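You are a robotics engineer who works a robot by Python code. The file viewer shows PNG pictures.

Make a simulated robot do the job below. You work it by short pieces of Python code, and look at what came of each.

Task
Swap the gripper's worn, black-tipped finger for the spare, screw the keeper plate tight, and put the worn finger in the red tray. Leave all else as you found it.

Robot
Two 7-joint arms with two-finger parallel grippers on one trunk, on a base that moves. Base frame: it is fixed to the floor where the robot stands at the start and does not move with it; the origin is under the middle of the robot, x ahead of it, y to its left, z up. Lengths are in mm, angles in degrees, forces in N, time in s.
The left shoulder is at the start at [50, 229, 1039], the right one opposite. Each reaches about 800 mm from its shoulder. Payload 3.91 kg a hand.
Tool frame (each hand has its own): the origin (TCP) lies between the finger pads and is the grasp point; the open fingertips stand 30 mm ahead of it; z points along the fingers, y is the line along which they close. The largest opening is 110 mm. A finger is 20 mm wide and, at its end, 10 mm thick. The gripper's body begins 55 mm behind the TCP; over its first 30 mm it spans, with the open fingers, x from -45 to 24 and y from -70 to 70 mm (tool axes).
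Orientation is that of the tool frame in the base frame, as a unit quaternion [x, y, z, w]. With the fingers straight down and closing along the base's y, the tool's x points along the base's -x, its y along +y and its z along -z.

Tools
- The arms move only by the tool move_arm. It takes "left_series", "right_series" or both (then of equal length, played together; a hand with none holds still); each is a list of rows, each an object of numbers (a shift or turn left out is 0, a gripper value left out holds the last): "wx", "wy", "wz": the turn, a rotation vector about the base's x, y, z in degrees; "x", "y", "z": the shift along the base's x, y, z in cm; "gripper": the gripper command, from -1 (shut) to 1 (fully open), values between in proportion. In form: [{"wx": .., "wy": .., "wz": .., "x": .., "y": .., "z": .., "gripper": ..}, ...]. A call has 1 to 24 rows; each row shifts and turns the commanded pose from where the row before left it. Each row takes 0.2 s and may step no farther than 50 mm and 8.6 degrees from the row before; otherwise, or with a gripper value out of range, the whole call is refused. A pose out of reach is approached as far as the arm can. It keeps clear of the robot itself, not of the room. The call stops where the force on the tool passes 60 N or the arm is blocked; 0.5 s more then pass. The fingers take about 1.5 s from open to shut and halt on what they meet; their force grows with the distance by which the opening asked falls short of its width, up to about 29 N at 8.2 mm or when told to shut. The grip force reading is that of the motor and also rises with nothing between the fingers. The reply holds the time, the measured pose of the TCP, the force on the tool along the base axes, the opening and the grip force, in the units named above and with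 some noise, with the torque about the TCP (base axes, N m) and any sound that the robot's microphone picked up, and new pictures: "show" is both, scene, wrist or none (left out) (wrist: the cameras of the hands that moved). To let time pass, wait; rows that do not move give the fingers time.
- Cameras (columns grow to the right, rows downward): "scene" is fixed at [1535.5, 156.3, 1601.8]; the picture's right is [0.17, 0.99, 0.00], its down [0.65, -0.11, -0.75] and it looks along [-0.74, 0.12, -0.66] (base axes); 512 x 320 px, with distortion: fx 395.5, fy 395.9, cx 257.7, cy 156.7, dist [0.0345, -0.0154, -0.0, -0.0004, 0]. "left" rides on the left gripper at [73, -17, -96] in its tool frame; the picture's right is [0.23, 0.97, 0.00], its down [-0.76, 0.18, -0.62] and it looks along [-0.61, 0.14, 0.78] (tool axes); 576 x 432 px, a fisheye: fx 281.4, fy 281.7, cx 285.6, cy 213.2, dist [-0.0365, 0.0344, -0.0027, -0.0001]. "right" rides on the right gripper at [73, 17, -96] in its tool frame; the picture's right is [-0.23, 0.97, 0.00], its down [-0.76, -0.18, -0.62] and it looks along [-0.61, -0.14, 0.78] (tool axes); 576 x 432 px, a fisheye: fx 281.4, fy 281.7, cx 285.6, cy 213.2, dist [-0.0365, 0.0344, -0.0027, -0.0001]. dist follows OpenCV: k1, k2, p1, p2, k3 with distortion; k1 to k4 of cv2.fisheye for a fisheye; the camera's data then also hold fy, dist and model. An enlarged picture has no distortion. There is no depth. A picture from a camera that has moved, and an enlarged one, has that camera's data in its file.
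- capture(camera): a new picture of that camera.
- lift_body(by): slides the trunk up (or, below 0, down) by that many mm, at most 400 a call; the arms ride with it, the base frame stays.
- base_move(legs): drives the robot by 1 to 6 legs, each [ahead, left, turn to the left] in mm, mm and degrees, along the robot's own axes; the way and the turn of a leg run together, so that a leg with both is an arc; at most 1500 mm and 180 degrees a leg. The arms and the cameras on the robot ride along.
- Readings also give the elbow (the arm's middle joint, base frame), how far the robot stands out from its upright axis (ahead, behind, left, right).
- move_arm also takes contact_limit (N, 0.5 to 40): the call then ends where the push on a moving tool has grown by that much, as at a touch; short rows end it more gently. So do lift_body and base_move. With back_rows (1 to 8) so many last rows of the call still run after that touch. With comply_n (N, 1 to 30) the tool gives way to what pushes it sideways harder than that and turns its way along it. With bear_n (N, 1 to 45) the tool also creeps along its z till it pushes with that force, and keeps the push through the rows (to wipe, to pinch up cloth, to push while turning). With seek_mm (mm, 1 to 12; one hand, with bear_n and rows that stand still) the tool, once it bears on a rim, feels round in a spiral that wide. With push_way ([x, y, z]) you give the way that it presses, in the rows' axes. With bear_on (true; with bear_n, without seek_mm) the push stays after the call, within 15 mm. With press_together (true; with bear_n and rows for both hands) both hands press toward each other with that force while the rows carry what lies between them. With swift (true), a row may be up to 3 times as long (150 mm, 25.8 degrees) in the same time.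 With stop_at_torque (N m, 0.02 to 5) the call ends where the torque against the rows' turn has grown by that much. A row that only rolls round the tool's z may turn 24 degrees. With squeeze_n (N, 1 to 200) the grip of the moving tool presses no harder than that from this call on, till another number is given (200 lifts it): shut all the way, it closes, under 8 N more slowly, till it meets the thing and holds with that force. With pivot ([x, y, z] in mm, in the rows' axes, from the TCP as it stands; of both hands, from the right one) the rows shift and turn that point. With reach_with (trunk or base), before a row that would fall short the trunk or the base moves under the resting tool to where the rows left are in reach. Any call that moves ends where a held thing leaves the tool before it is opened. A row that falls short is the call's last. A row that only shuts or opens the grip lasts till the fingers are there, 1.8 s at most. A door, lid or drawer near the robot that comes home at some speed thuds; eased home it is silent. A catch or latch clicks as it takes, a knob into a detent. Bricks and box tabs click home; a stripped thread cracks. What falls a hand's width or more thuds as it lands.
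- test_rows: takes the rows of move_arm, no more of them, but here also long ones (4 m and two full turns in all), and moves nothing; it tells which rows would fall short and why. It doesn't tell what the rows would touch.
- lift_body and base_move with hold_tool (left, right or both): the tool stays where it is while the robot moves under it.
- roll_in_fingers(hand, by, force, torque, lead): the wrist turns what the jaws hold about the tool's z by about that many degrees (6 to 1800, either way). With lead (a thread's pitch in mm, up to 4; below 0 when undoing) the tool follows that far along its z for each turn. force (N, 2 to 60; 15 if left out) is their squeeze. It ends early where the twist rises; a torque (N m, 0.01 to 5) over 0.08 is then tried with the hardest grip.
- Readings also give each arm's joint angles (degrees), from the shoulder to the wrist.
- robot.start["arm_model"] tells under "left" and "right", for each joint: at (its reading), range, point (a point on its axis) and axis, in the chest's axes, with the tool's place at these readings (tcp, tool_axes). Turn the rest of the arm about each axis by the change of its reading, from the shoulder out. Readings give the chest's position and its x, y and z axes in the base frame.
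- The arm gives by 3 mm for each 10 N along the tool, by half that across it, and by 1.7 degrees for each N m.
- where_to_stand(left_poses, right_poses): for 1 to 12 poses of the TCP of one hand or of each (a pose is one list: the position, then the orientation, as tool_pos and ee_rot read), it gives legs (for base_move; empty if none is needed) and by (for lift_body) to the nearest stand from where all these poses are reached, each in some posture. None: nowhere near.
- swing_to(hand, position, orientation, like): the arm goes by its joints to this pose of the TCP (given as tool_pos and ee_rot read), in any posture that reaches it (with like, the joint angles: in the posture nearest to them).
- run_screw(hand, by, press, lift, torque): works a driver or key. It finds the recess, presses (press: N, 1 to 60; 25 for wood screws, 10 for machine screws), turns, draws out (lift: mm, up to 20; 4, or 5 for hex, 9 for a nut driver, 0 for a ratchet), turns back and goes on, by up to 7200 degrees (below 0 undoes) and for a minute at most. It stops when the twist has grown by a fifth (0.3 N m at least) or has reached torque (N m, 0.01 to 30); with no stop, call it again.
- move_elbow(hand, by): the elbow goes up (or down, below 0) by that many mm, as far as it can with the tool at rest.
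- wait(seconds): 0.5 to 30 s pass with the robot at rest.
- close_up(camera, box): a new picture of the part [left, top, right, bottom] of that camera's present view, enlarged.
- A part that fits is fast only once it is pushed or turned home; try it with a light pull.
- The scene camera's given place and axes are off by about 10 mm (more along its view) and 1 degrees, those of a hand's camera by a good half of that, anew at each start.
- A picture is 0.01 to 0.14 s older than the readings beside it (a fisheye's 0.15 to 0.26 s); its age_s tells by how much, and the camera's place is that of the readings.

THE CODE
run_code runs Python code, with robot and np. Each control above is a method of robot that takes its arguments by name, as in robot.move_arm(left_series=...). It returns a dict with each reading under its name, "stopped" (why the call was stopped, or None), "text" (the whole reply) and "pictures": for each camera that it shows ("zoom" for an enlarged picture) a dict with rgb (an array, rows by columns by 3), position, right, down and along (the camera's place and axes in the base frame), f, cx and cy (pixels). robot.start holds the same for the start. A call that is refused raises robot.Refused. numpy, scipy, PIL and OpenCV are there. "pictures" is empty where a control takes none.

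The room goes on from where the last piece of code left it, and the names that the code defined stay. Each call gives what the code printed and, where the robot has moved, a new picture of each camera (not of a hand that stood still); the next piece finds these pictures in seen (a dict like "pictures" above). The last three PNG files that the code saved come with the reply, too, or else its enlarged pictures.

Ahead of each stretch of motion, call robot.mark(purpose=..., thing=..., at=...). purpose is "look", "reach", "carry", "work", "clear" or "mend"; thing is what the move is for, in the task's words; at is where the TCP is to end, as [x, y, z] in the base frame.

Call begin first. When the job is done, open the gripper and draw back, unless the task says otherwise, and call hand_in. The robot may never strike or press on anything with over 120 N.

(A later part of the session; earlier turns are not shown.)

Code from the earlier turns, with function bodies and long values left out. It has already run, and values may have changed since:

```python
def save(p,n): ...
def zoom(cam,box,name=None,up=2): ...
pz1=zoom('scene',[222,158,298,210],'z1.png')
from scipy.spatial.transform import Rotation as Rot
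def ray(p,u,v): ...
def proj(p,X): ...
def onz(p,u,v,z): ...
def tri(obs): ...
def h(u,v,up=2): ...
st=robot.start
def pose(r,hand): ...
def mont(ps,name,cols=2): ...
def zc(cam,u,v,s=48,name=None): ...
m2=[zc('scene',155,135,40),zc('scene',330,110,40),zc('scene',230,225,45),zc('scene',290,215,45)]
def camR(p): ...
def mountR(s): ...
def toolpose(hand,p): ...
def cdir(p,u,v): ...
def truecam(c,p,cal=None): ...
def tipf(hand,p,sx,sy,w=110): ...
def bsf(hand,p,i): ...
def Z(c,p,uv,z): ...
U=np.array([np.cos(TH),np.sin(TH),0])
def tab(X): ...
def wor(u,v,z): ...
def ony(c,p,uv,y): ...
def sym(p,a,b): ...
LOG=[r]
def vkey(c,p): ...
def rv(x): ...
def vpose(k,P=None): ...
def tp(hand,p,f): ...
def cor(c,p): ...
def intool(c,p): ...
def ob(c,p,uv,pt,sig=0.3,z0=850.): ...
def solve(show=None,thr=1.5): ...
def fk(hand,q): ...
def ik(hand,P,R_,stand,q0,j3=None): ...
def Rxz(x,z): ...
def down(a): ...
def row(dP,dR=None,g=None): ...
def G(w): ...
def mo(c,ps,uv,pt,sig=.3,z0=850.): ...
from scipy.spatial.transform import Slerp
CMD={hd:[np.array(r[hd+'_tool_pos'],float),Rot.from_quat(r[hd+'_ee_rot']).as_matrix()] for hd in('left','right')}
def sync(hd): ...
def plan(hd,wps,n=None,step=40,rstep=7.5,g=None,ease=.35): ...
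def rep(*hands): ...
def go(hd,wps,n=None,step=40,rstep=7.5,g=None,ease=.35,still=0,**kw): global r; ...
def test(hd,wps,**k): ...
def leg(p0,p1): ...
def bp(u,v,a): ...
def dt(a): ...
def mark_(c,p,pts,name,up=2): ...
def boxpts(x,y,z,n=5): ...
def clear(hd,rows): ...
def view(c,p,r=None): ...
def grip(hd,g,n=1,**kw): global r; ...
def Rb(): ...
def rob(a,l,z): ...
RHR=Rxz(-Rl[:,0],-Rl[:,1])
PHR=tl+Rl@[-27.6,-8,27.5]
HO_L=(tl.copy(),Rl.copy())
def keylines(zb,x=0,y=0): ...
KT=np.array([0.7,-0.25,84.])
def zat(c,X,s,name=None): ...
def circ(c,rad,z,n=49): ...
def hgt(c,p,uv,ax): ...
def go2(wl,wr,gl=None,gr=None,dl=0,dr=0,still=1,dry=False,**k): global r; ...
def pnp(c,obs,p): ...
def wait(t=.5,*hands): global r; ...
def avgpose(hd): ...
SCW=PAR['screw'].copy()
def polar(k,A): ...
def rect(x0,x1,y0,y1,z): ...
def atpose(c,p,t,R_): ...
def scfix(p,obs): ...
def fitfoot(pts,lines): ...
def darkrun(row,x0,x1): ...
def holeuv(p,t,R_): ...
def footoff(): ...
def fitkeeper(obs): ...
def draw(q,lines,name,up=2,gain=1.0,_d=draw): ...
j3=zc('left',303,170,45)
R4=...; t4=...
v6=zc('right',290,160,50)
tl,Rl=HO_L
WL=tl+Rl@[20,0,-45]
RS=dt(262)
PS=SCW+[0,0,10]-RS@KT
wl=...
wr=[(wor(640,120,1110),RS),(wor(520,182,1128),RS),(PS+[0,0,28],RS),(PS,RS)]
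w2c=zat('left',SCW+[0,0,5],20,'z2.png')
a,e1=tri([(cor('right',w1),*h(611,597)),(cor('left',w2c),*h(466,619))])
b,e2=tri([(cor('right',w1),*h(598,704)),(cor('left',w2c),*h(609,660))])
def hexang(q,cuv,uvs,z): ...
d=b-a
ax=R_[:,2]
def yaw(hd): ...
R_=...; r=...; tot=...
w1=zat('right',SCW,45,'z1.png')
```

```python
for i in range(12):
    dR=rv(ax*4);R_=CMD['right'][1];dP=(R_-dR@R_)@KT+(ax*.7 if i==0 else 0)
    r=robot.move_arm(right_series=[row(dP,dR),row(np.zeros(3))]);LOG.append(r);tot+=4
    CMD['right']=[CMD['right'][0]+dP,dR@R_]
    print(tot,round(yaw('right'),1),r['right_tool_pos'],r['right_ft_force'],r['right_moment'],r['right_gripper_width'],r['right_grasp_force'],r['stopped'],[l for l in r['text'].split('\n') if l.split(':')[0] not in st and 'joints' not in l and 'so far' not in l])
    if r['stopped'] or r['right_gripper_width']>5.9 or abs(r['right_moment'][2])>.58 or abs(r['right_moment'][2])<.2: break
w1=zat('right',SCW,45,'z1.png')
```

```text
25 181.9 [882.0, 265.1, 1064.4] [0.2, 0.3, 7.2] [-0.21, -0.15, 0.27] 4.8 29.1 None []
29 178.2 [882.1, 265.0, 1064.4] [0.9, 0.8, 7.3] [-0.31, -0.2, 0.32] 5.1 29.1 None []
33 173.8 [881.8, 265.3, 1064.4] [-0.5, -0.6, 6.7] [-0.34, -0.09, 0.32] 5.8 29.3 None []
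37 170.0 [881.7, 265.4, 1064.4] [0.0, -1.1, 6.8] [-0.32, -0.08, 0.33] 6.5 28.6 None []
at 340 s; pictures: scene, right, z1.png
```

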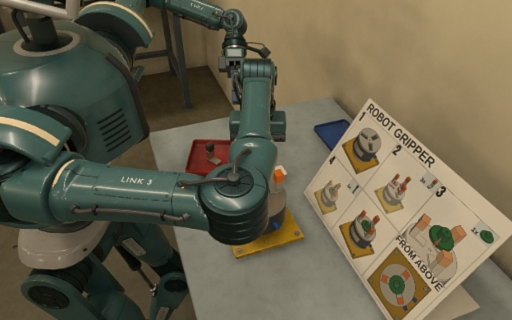

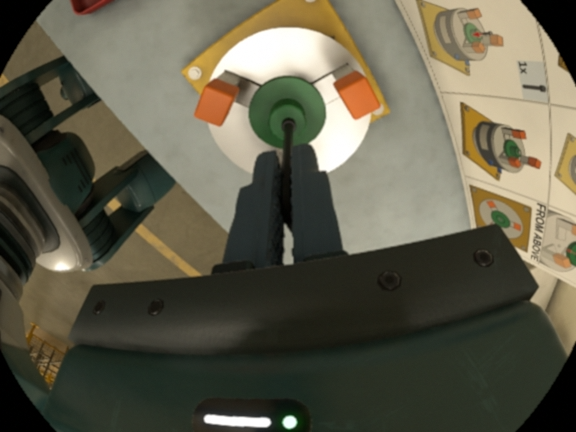

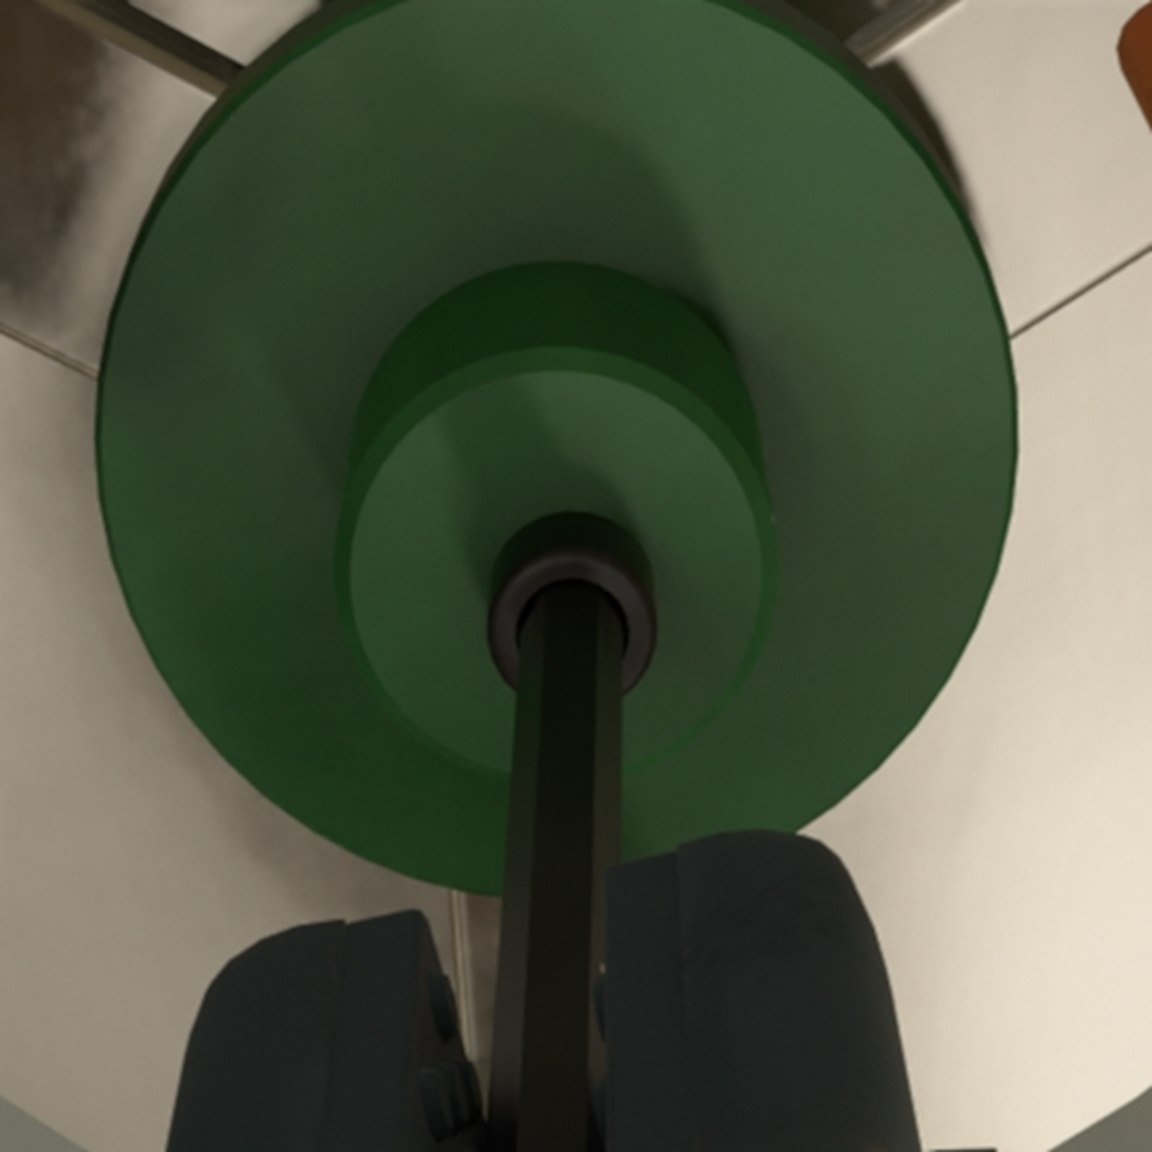

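```python
robot.mark(purpose='clear',thing='keeper plate screw',at=(CMD['right'][0]+[0,0,15]).tolist())
R_=CMD['right'][1];dR=rv(-ax*16);go('right',[(CMD['right'][0]+(R_-dR@R_)@KT-ax*2,dR@R_)],n=3,still=1)
if abs(r['right_moment'][2])<.15:
    go('right',[(CMD['right'][0]-ax*14,None)],n=3,ease=0,contact_limit=10,still=2)
w1=zat('right',SCW,30,'z1.png');w2e=zat('left',SCW+[0,0,5],20,'z2.png')
v6=zc('right',290,160,50);draw(intool('right',v6),keylines(-7.6,.7,-.25),'z3.png',gain=1.6)
```

```text
right t 341.0 pos [ 881.6  265.  1064.3] tab [ 475.5  197.4 1064.3] err [-0.45  0.83 -0.4 ] [-0.13 -0.23 -0.12] 
  F [0.2, -0.8, 2.8] M [0.01, 0.01, 0.04] w 4.4 29.1 q [89.7, 10.5, -85.1, 101.1, -90.1, 95.3, -15.9] elbow [ 743.   69. 1227.]
  chest [ 365. -165. 1230.] 68.0 stopped: None ["right joints allow a turn about the tool's z of: [190.0, -150.0]", 'stops so far: 2']
right t 342.1 pos [ 881.8  264.2 1077.3] tab [ 475.6  196.6 1077.3] err [-0.17  0.24 -1.4 ] [-0.13 -0.34 -0.23] 
  F [0.4, 0.3, 0.6] M [0.06, 0.03, -0.01] w 4.4 29.2 q [90.9, 10.4, -84.0, 101.0, -88.7, 96.4, -15.8] elbow [ 744.   66. 1236.]
  chest [ 365. -165. 1230.] 68.0 stopped: None ['left_mean force: [-0.05, -0.15, -0.02]', 'right_mean force: [0.26, 0.08, -0.31]', "right joints allow a turn about the tool's z of: [190.0, -150.0]", 'stops so far: 2']
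at 342 s; pictures: scene, right, z1.png, z2.png, z3.png
```

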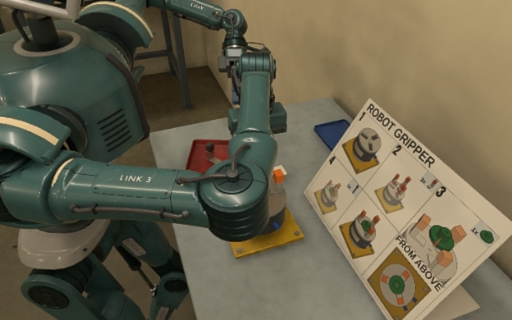

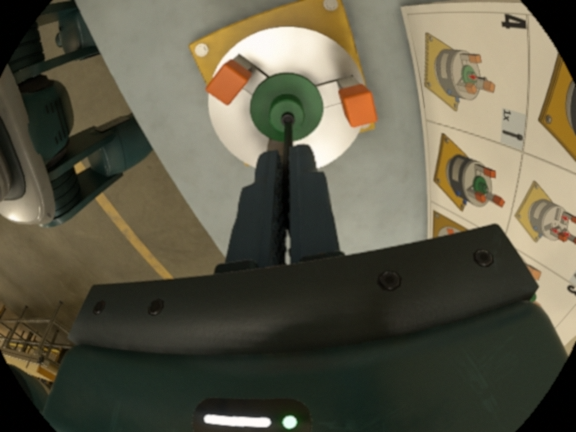

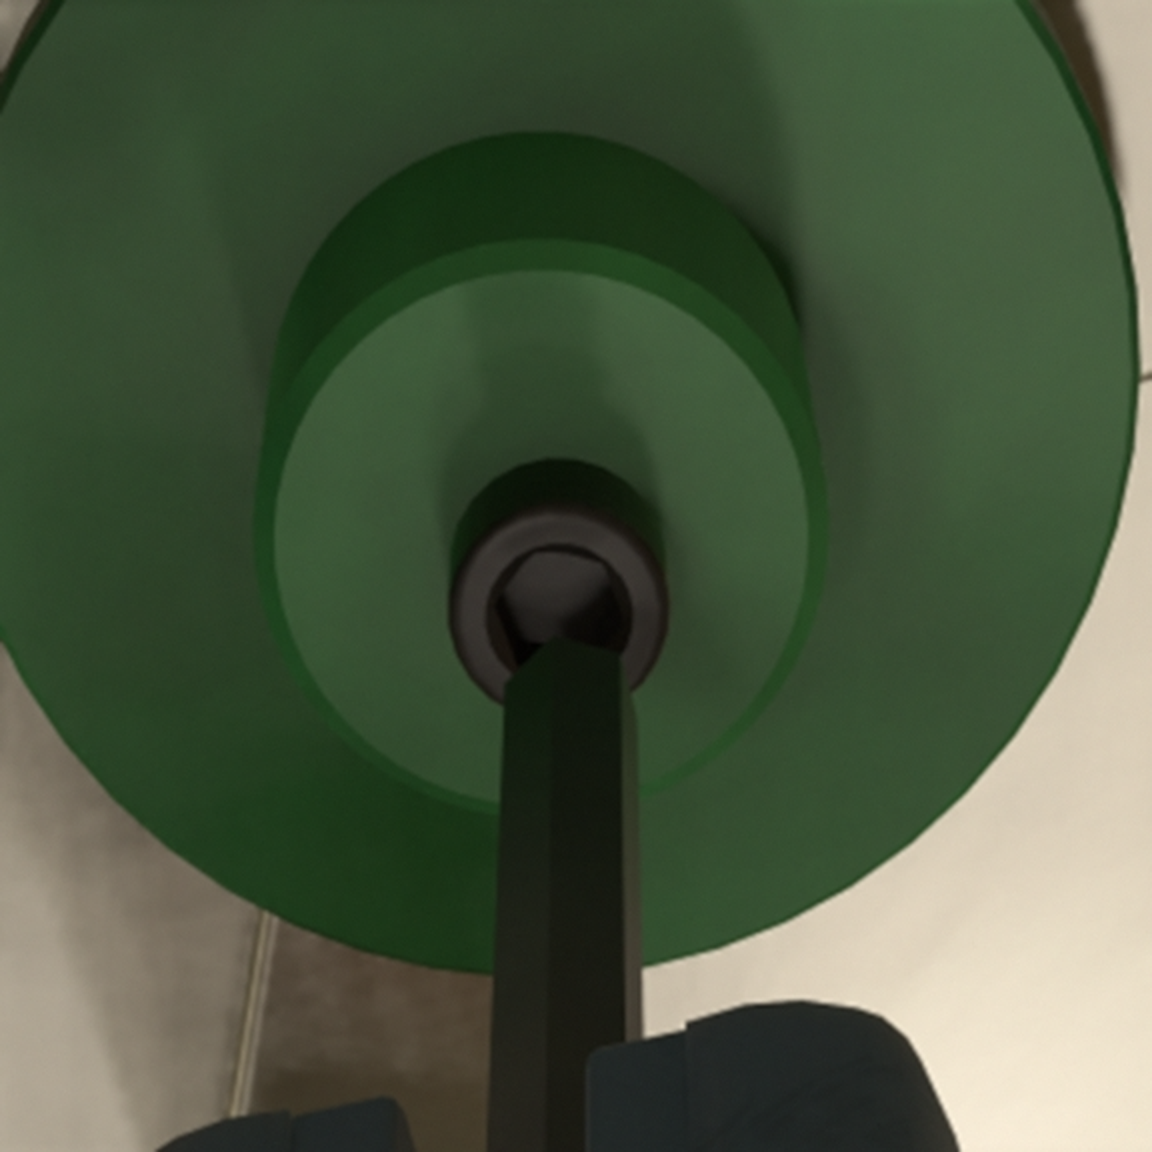

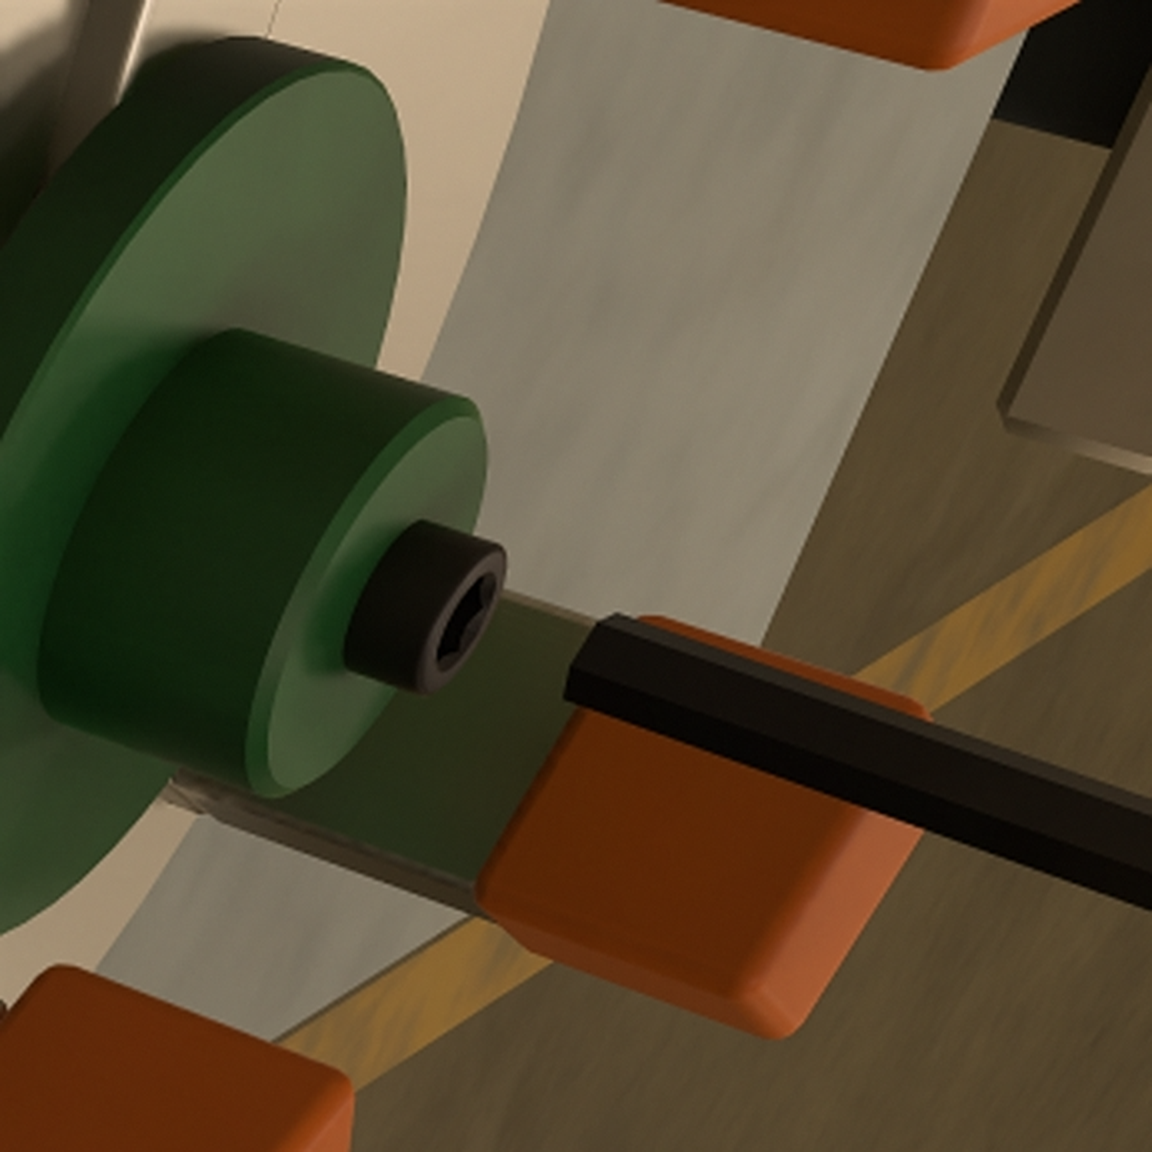

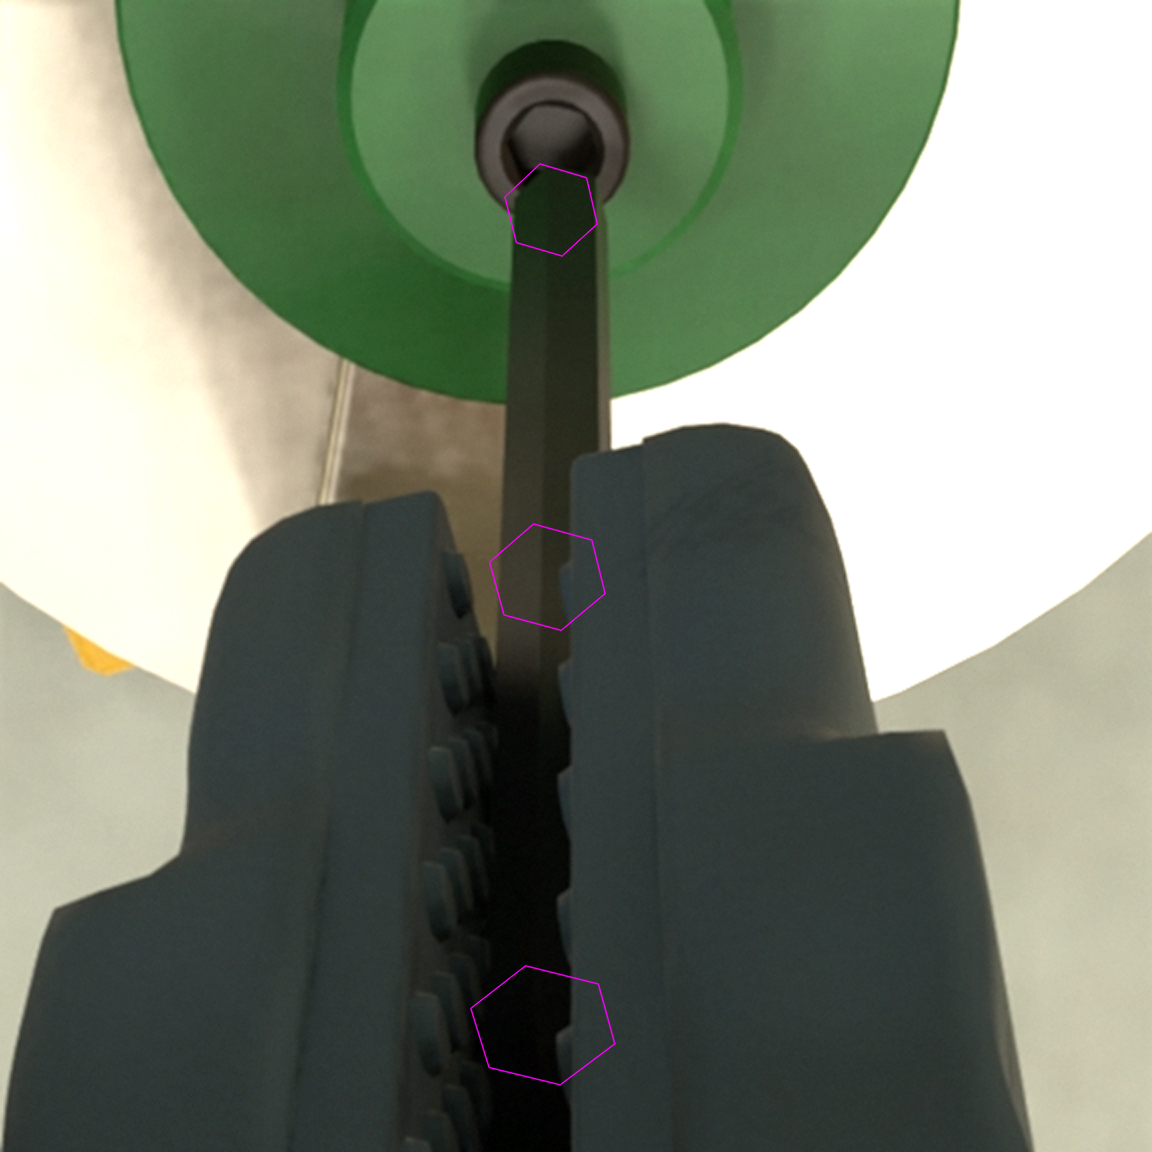

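```python
m5=[zc('scene',230,225,45),zc('scene',290,215,45)];mont([m2[2],m2[3]]+m5,'z1.png')
w5b=zat('left',SCW+[0,0,-15],45);draw(cor('left',w5b),[],'z2.png',gain=1.3)
w4b=zc('right',285,90,85,'z3.png')
```

```text
at 342 s; pictures: z1.png, z2.png, z3.png
```

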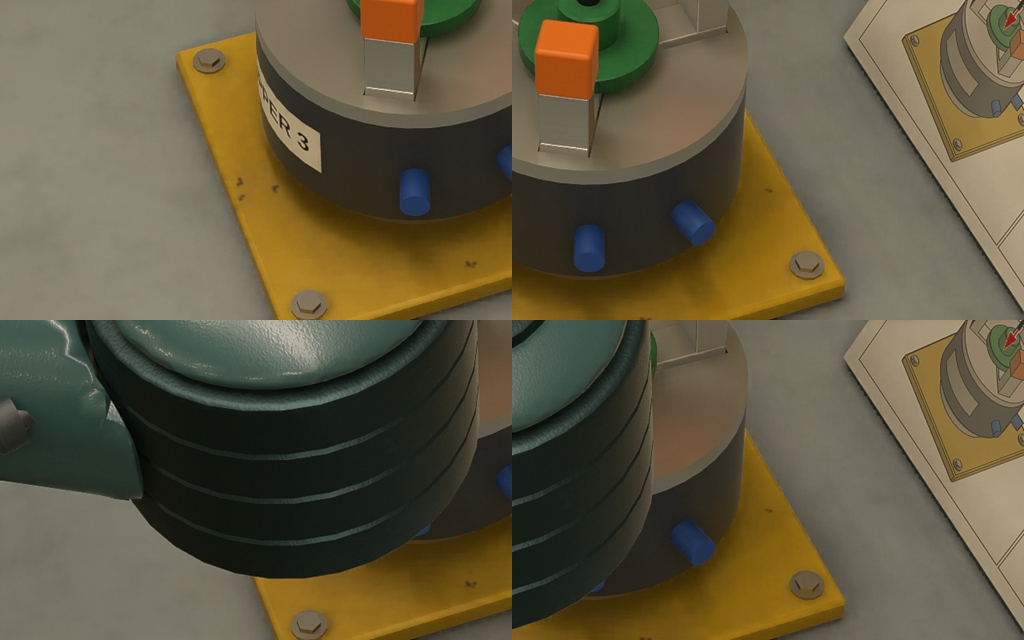

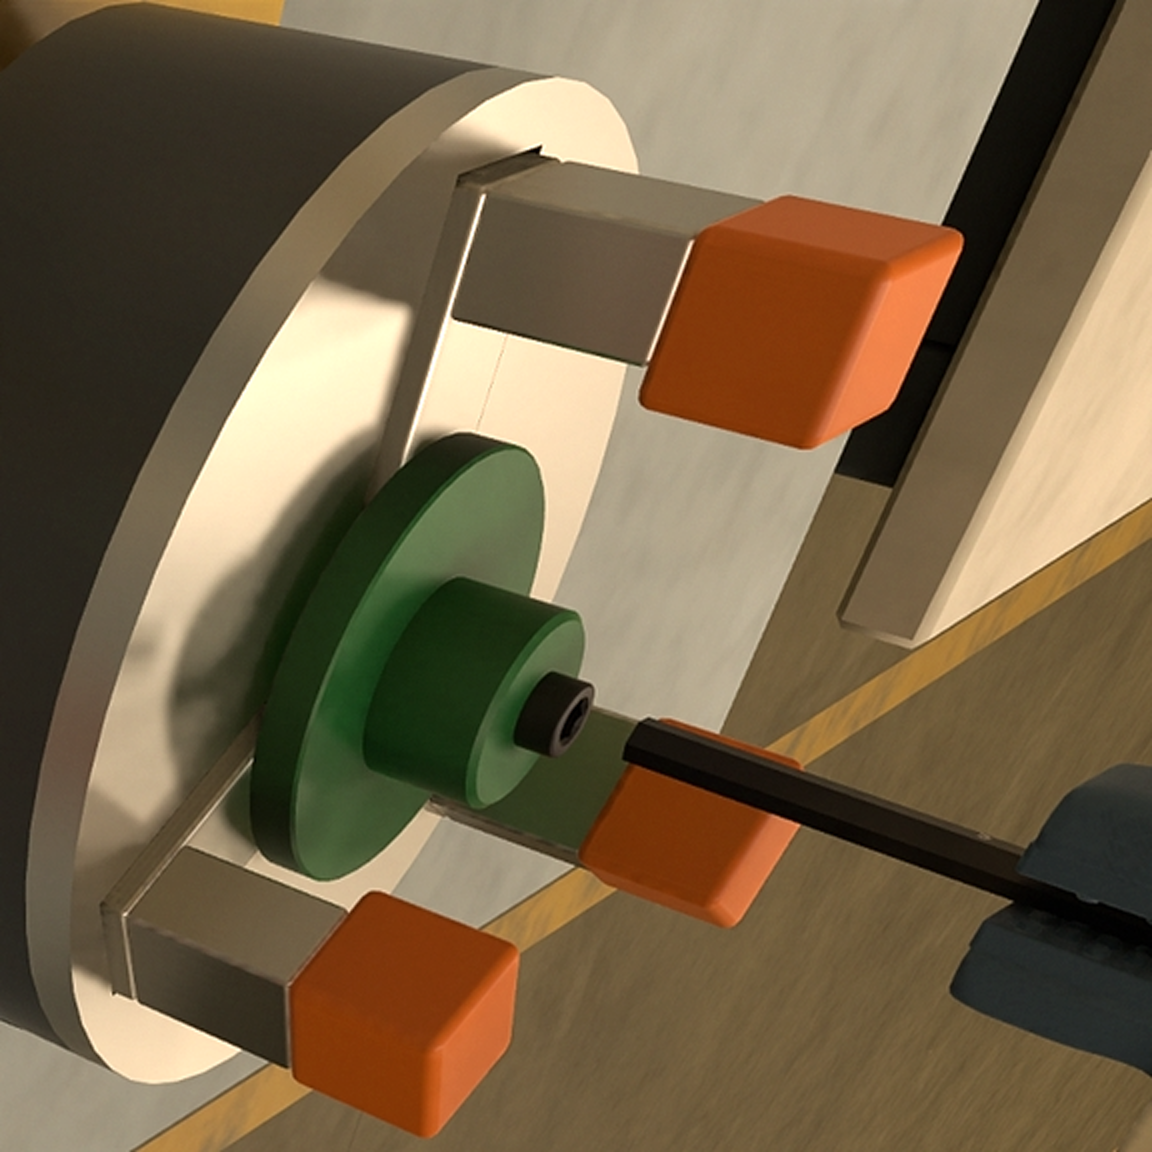

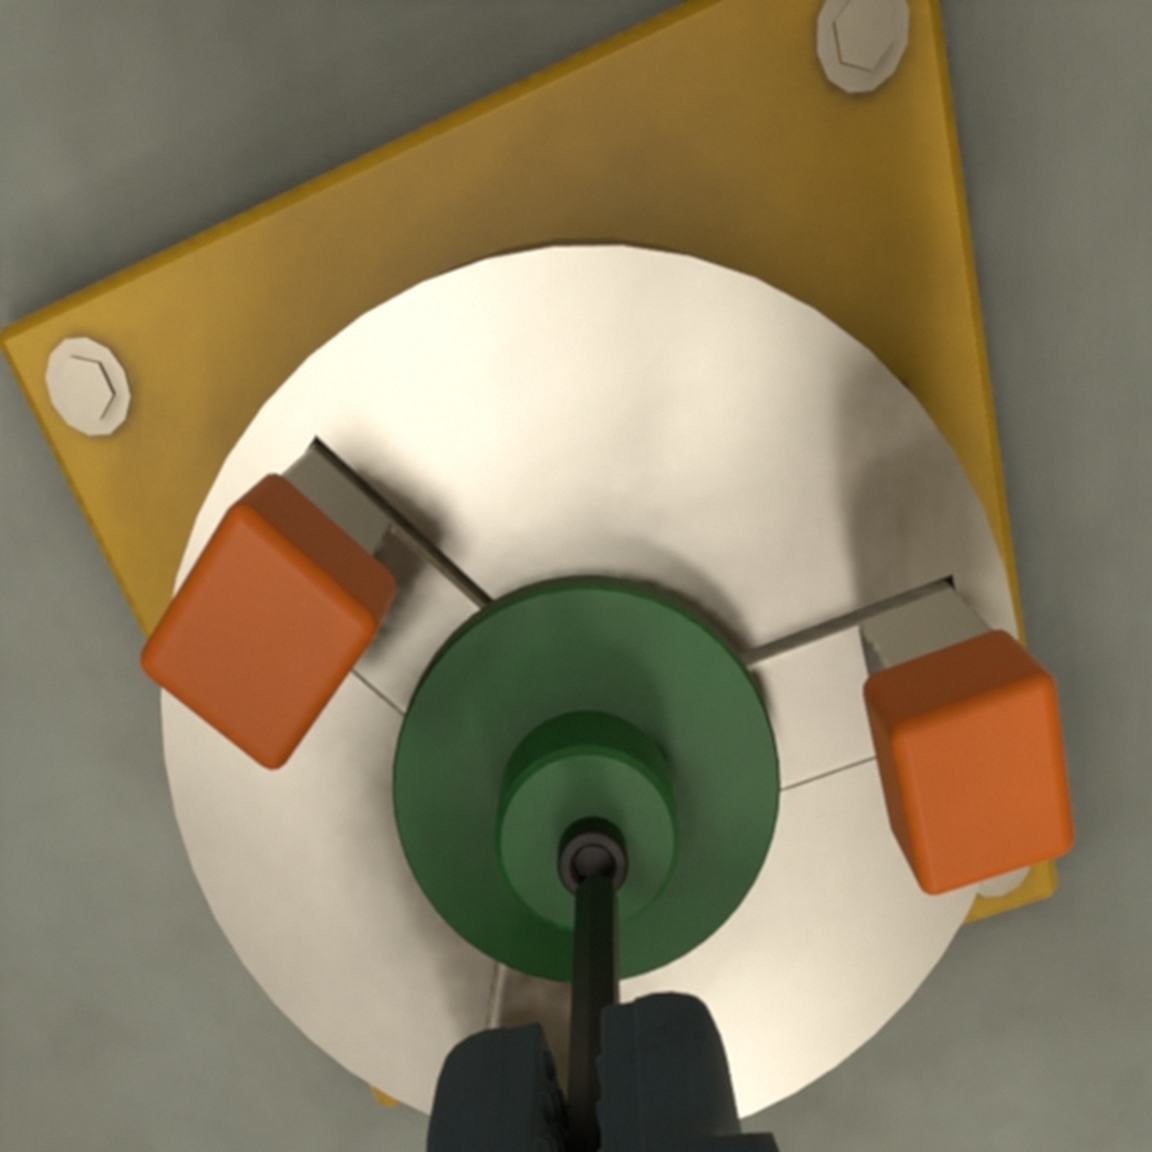

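```python
robot.mark(purpose='carry',thing='hex key',at=PHR.tolist())
Pr,Rr=CMD['right']
Rm=Slerp([0,1],Rot.from_matrix([RHR,Rr]))(.7).as_matrix()
w=[(Pr+[0,0,32]-8*U,Rr),(wor(395,185,1115),Rm),(PHR,RHR)]
test('right',w)
go('right',w,still=3)
w3b=zoom('scene',[222,158,298,210],'z1.png')
h1=zc('left',295,180,60,'z2.png');h2=zc('right',340,200,100,'z3.png')
print({k:w3b[k] for k in('f','cx','cy')},{k:pz1[k] for k in('f','cx','cy')})
```

```text
every row is in reach
right t 346.2 pos [ 642.4  198.2 1002. ] tab [ 228.   177.1 1002. ] err [ 1.09 -0.35 -1.92] [ 0.07  0.   -0.06] 
  F [-0.1, 0.5, 0.0] M [0.01, 0.01, -0.02] w 4.4 29.1 q [74.1, -6.9, -94.7, 99.3, -119.1, 46.4, -71.6] elbow [ 653.   89. 1144.]
  chest [ 365. -164. 1230.] 68.0 stopped: None ['left_mean force: [-0.01, -0.26, 0.01]', 'right_mean force: [-0.37, -0.07, 0.04]', "right joints allow a turn about the tool's z of: [180.0, -180.0]", 'stops so far: 2']
{'f': 2438.5, 'cx': 241.8, 'cy': -8.2} {'f': 2438.5, 'cx': 241.8, 'cy': -8.2}
at 346 s; pictures: scene, right, z1.png, z2.png, z3.png
```

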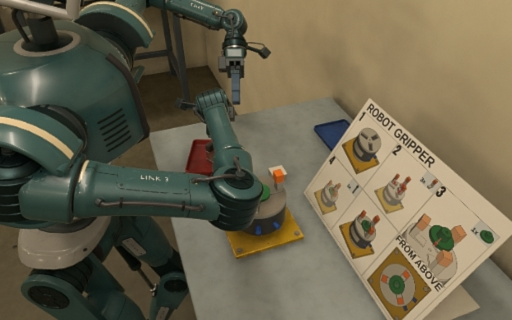

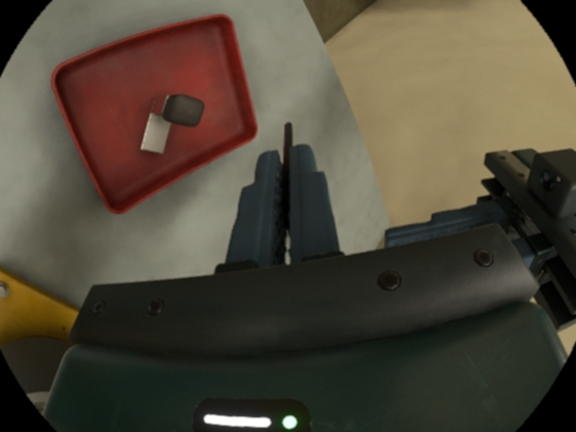

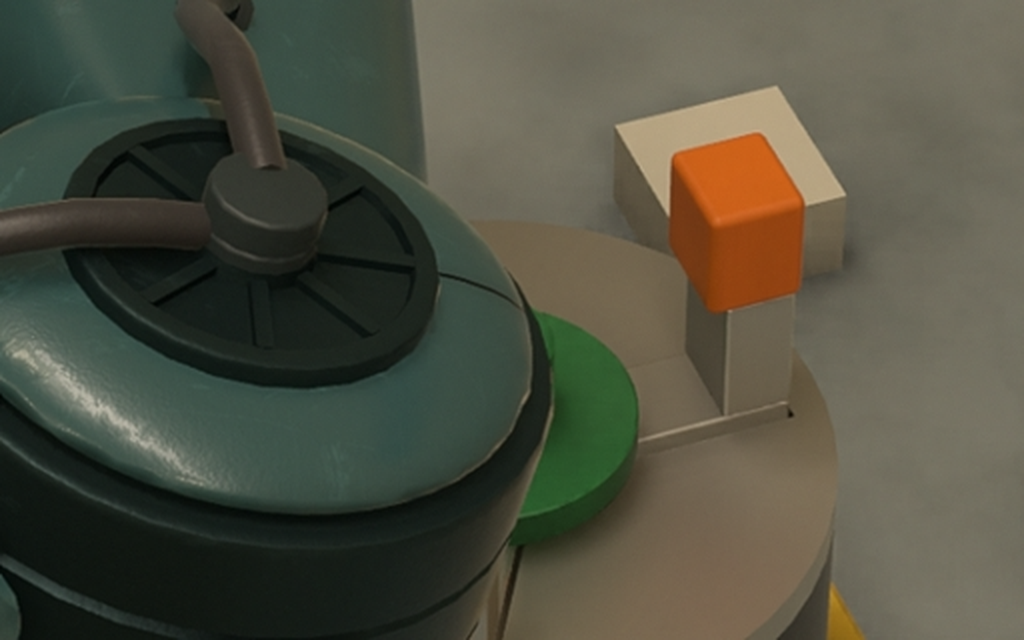

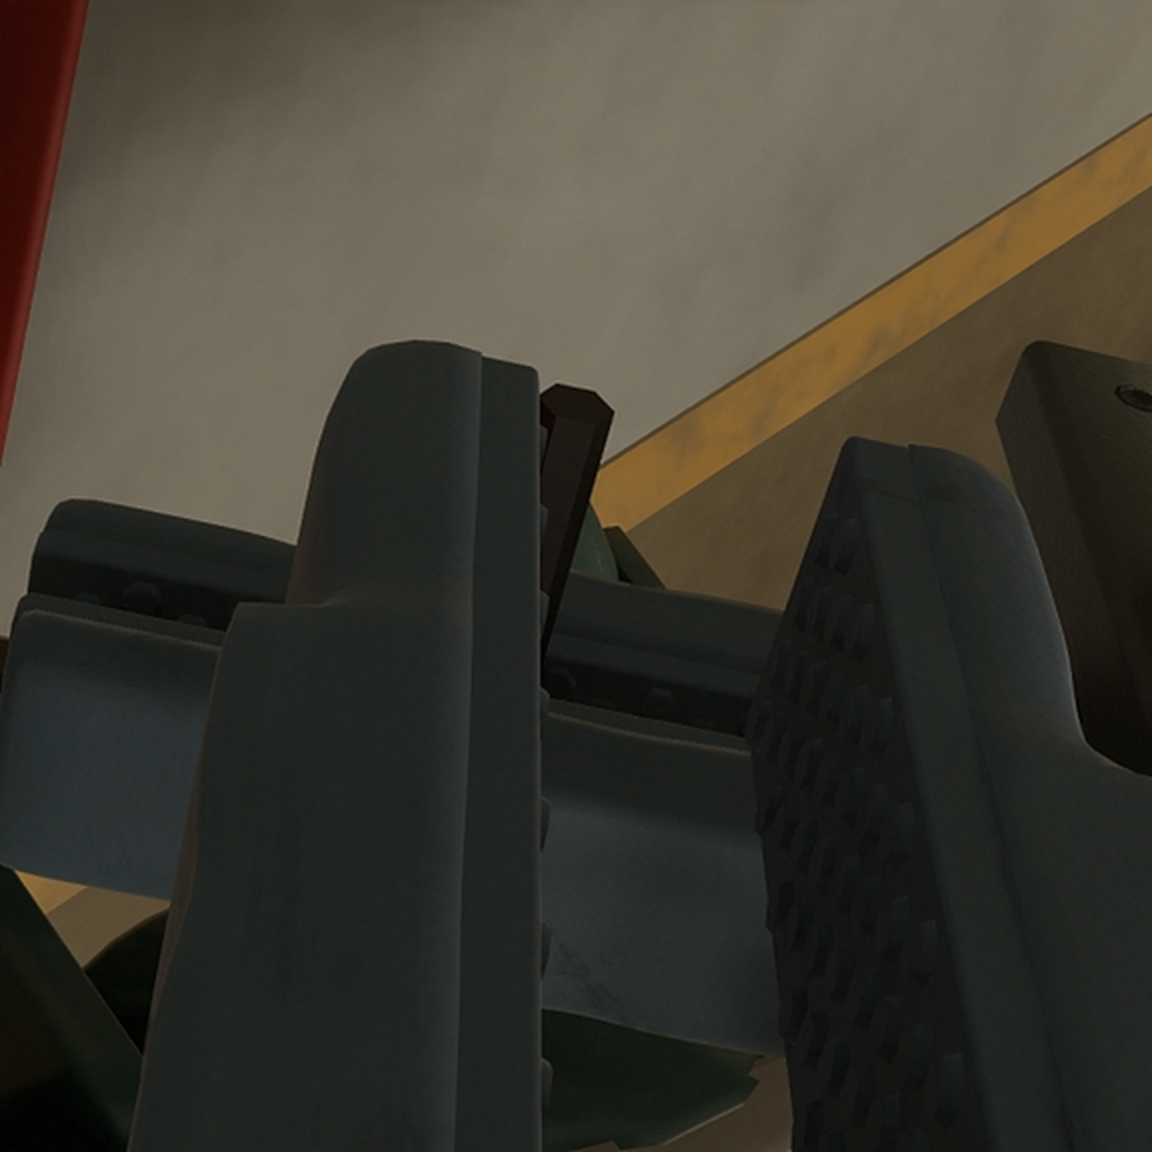

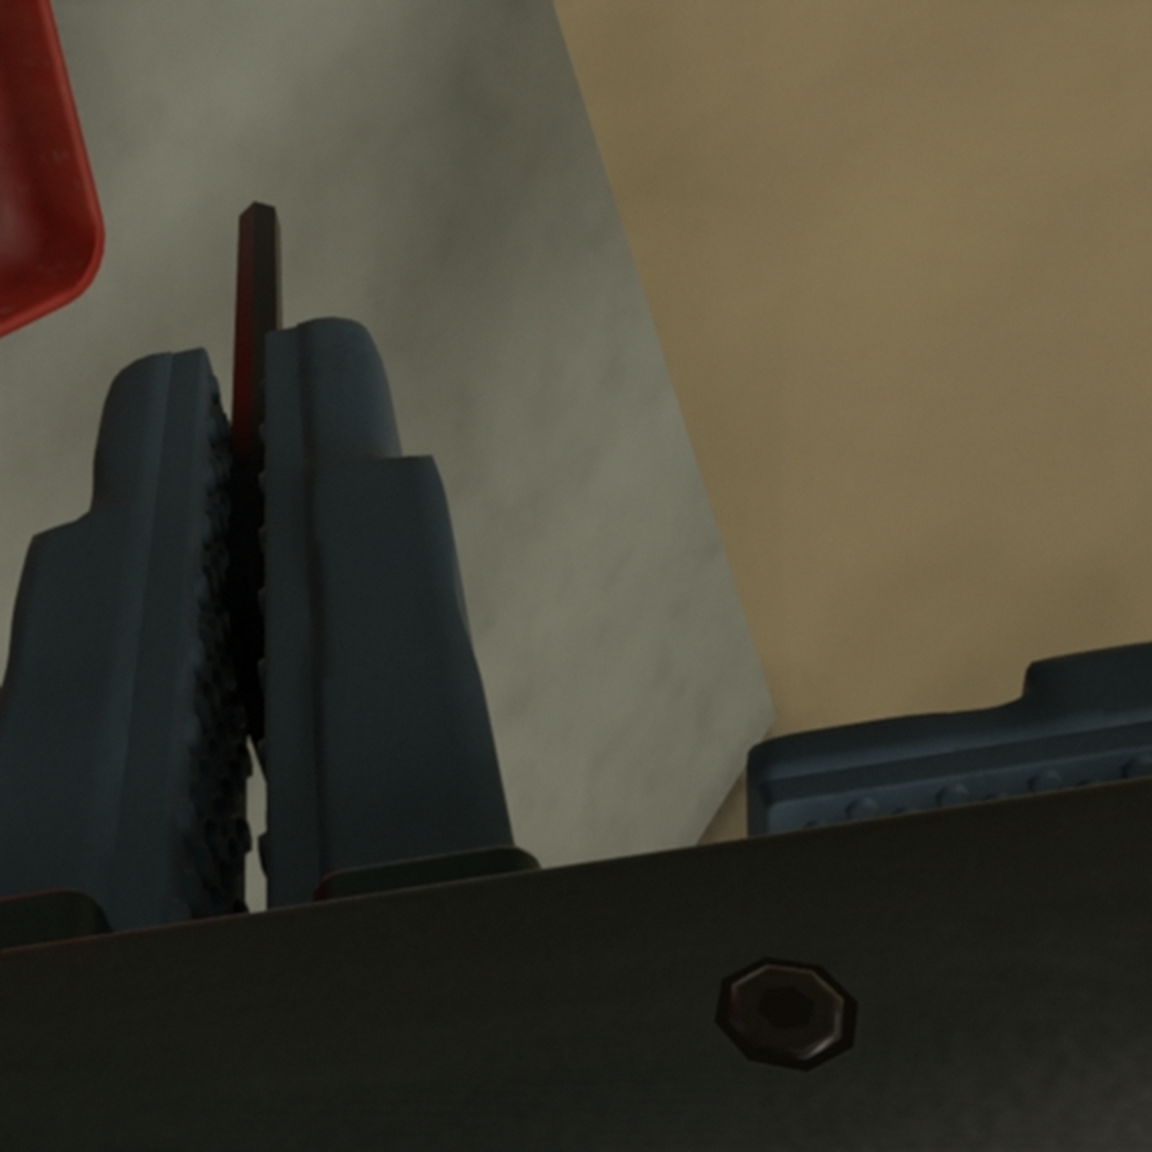

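```python
ta,Ra=avgpose('left');tb,Rb_=avgpose('right')
E=Ra.T@(tb+Rb_@[-32.5,0,-7.6]-ta);Ec=onz(intool('left',h1),*h(576,402),E[2]);print(E,Ec,np.degrees(Rot.from_matrix(Rb_@Rxz(-Ra[:,0],-Ra[:,1]).T).as_rotvec()))
print(onz(intool('right',h2),*h(748,760),-7.6+17))
Pg=CMD['left'][0]+Ra@(Ec-[5.5,0,26.5])
robot.mark(purpose='reach',thing='hex key',at=Pg.tolist())
t=robot.test_rows(left_series=plan('left',[(Pg,None)],n=5)[0])['text'];print(t)
go('left',[(Pg,None)],n=5,still=3)
h3=zc('left',303,175,45,'z1.png');h4=zc('right',300,235,45,'z2.png')
ta,Ra=avgpose('left');tb,Rb_=avgpose('right');print(Ra.T@(tb+Rb_@[-32.5,0,-7.6]-ta))
```

```text
[-15.55   0.44  73.72] [-13.55  -0.29  73.72] [ 0.27 -0.17 -0.26]
[-38.45  43.     9.4 ]
every row is in reach
left t 347.9 pos [ 632.5  228.1 1027.7] tab [ 223.9  208.3 1027.7] err [-0.24 -0.33  0.39] [-0.18  0.11  0.12] 
  F [0.0, 0.1, 0.6] M [0.03, 0.01, -0.01] w 15.8 0.1 q [61.1, 98.5, -78.0, 128.9, -52.5, 54.1, 15.2] elbow [-124.   63. 1245.]
  chest [ 365. -164. 1230.] 68.0 stopped: None ['left_mean force: [0.14, 0.01, -0.26]', 'right_mean force: [-0.05, -0.04, -0.27]', "left joints allow a turn about the tool's z of: [190.0, -160.0]", 'stops so far: 2']
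[ 4.01 -0.26 26.36]
at 348 s; pictures: scene, left, z1.png, z2.png
```

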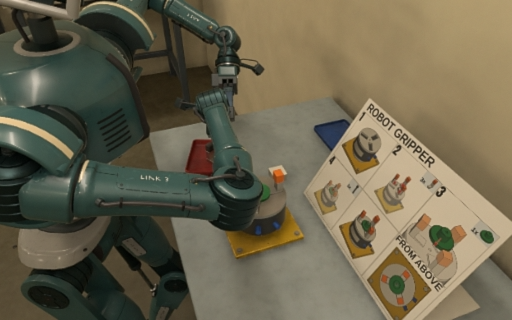

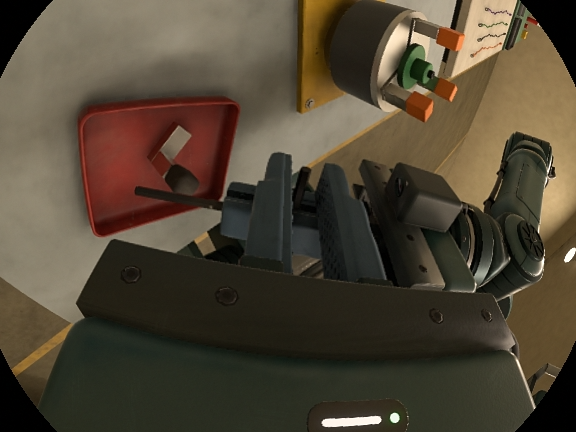

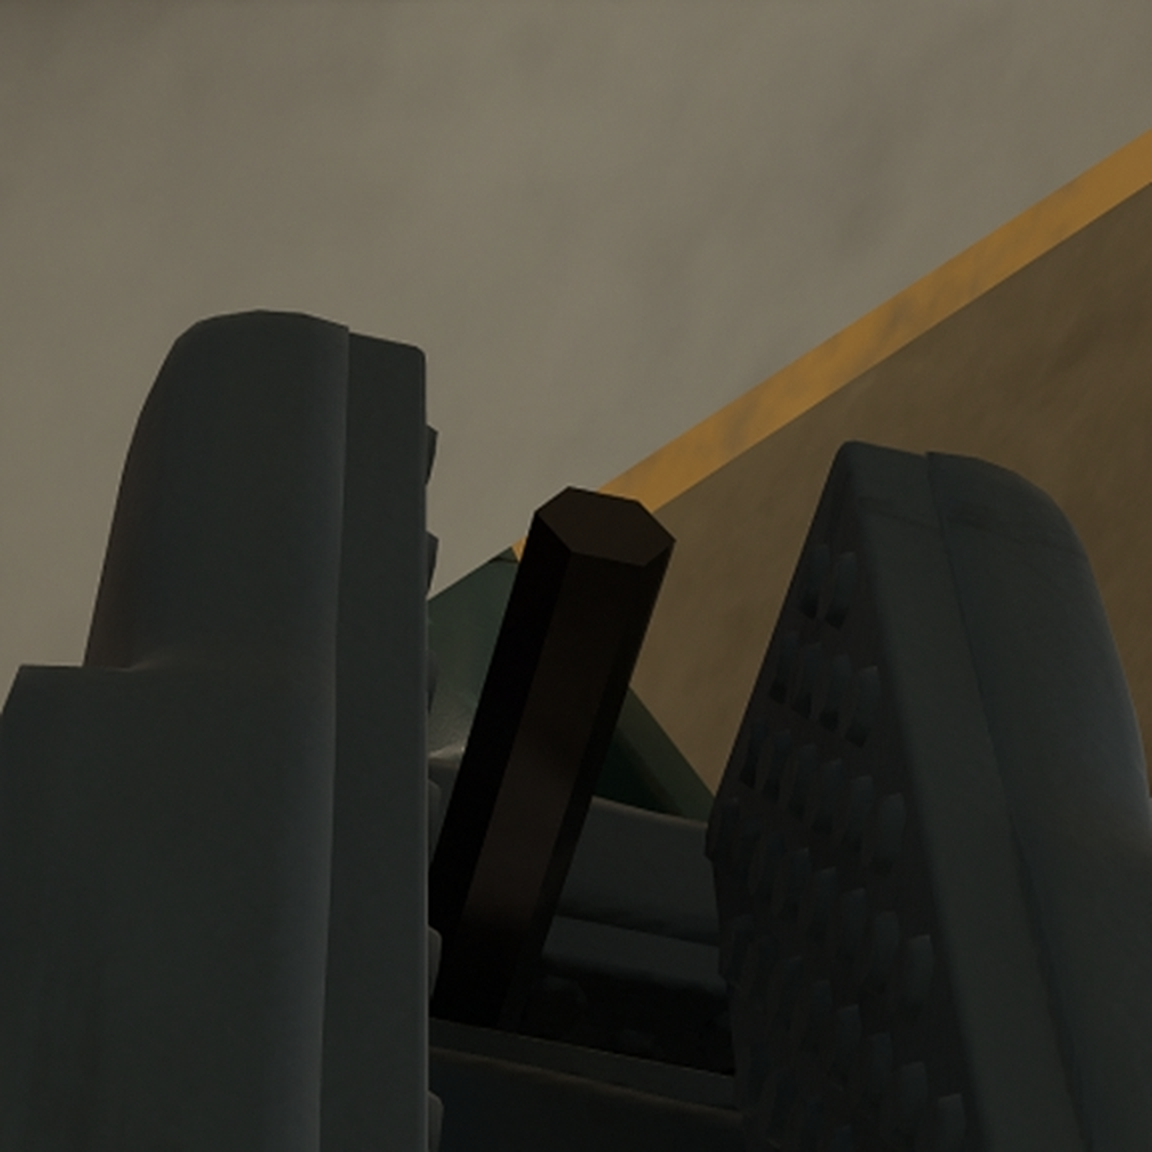

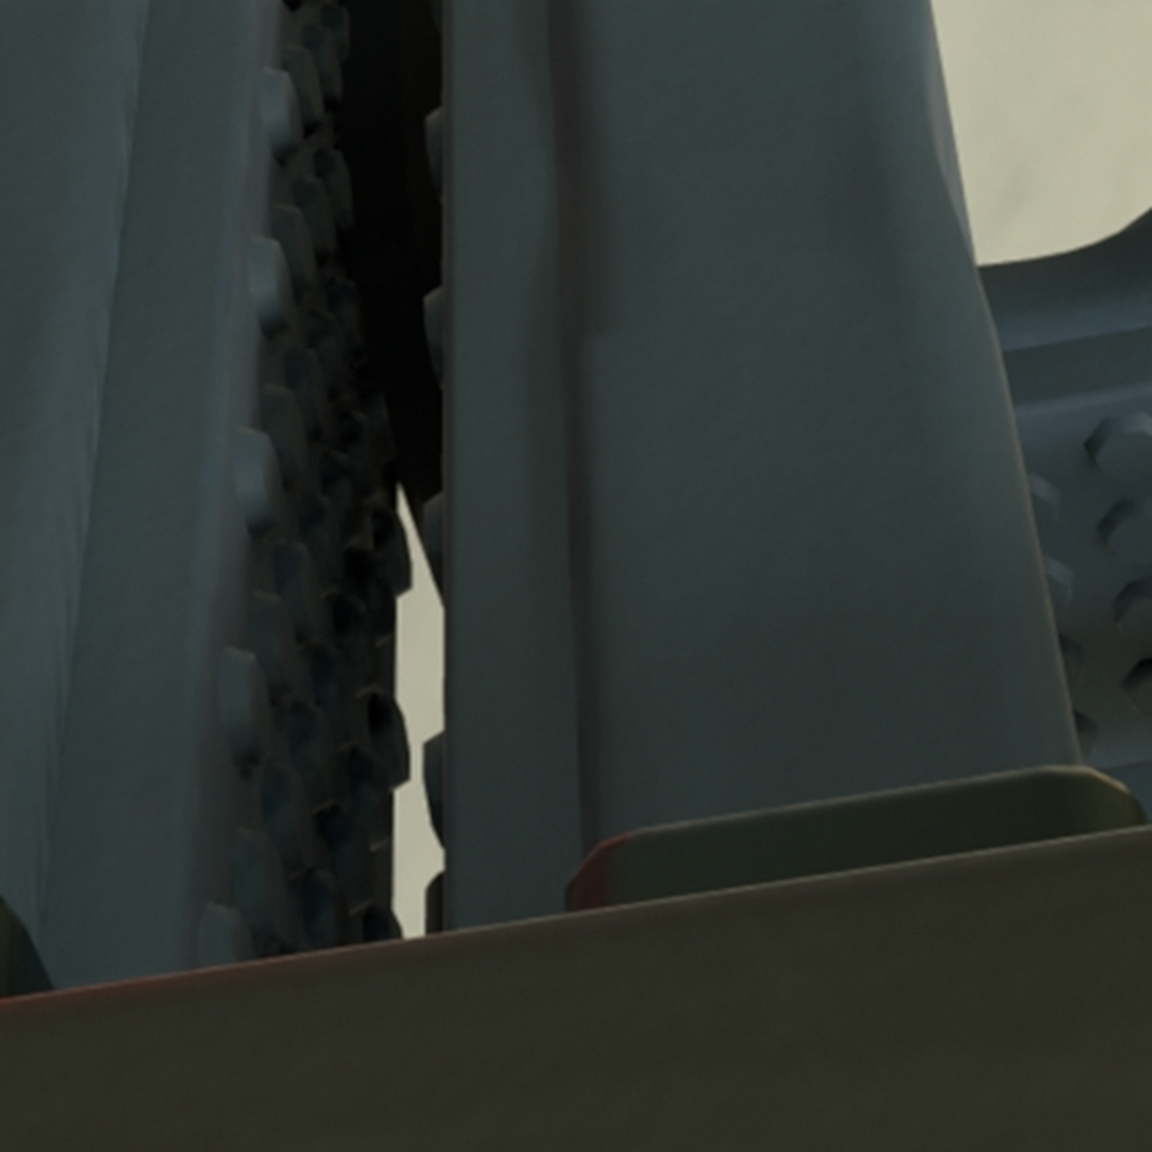

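```python
import inspect
print(r['text'])
print(PHR,RHR,tab(PHR))
print(CMD)
```

```text
time_s: 347.9
left_tool_pos: [632.5, 228.1, 1027.7]
left_ee_rot: [0.694, 0.611, 0.251, 0.287]
left_ft_force: [0.0, 0.1, 0.6]
left_mean force: [0.14, 0.01, -0.26]
left_moment: [0.03, 0.01, -0.01]
left_gripper_width: 15.8
left_grasp_force: 0.1
left_joint angles: [61.1, 98.5, -78.0, 128.9, -52.5, 54.1, 15.2]
left_elbow: [318.4, 19.9, 1244.9]
right_tool_pos: [642.5, 198.4, 1002.2]
right_ee_rot: [-0.61, 0.694, 0.289, -0.251]
right_ft_force: [-0.1, -0.6, -0.1]
right_mean force: [-0.05, -0.04, -0.27]
right_moment: [-0.01, 0.01, -0.01]
right_gripper_width: 4.4
right_grasp_force: 29.0
right_joint angles: [74.1, -6.9, -94.7, 99.3, -119.1, 46.4, -71.6]
right_elbow: [1076.0, 191.8, 1143.9]
left joints allow a turn about the tool's z of: [190.0, -160.0]
trunk travel left (down, up): [-449.0, 54.0]
robot x, y, heading: [837.4, -109.2, 78.9]
stands out: [408.0, 295.0, 600.0, 295.0]
chest position: [841.5, -111.2, 1229.5]
chest axes: [[0.194, 0.981, 0.0], [-0.981, 0.194, 0.0], [0.0, 0.0, 1.0]]
stops so far: 2
[ 641.31  198.55 1003.92] [[-0.13 -0.7  -0.7 ]
 [-0.99  0.09  0.09]
 [-0.    0.71 -0.71]] [ 226.99  177.63 1003.92]
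{'left': [array([ 632.74,  228.43, 1027.31]), array([[ 0.13,  0.7 ,  0.7 ],
       [ 0.99, -0.09, -0.09],
       [ 0.  ,  0.71, -0.71]])], 'right': [array([ 641.31,  198.55, 1003.92]), array([[-0.13, -0.7 , -0.7 ],
       [-0.99,  0.09,  0.09],
       [-0.  ,  0.71, -0.71]])]}
at 348 s; pictures: none, as the robot has not moved
```

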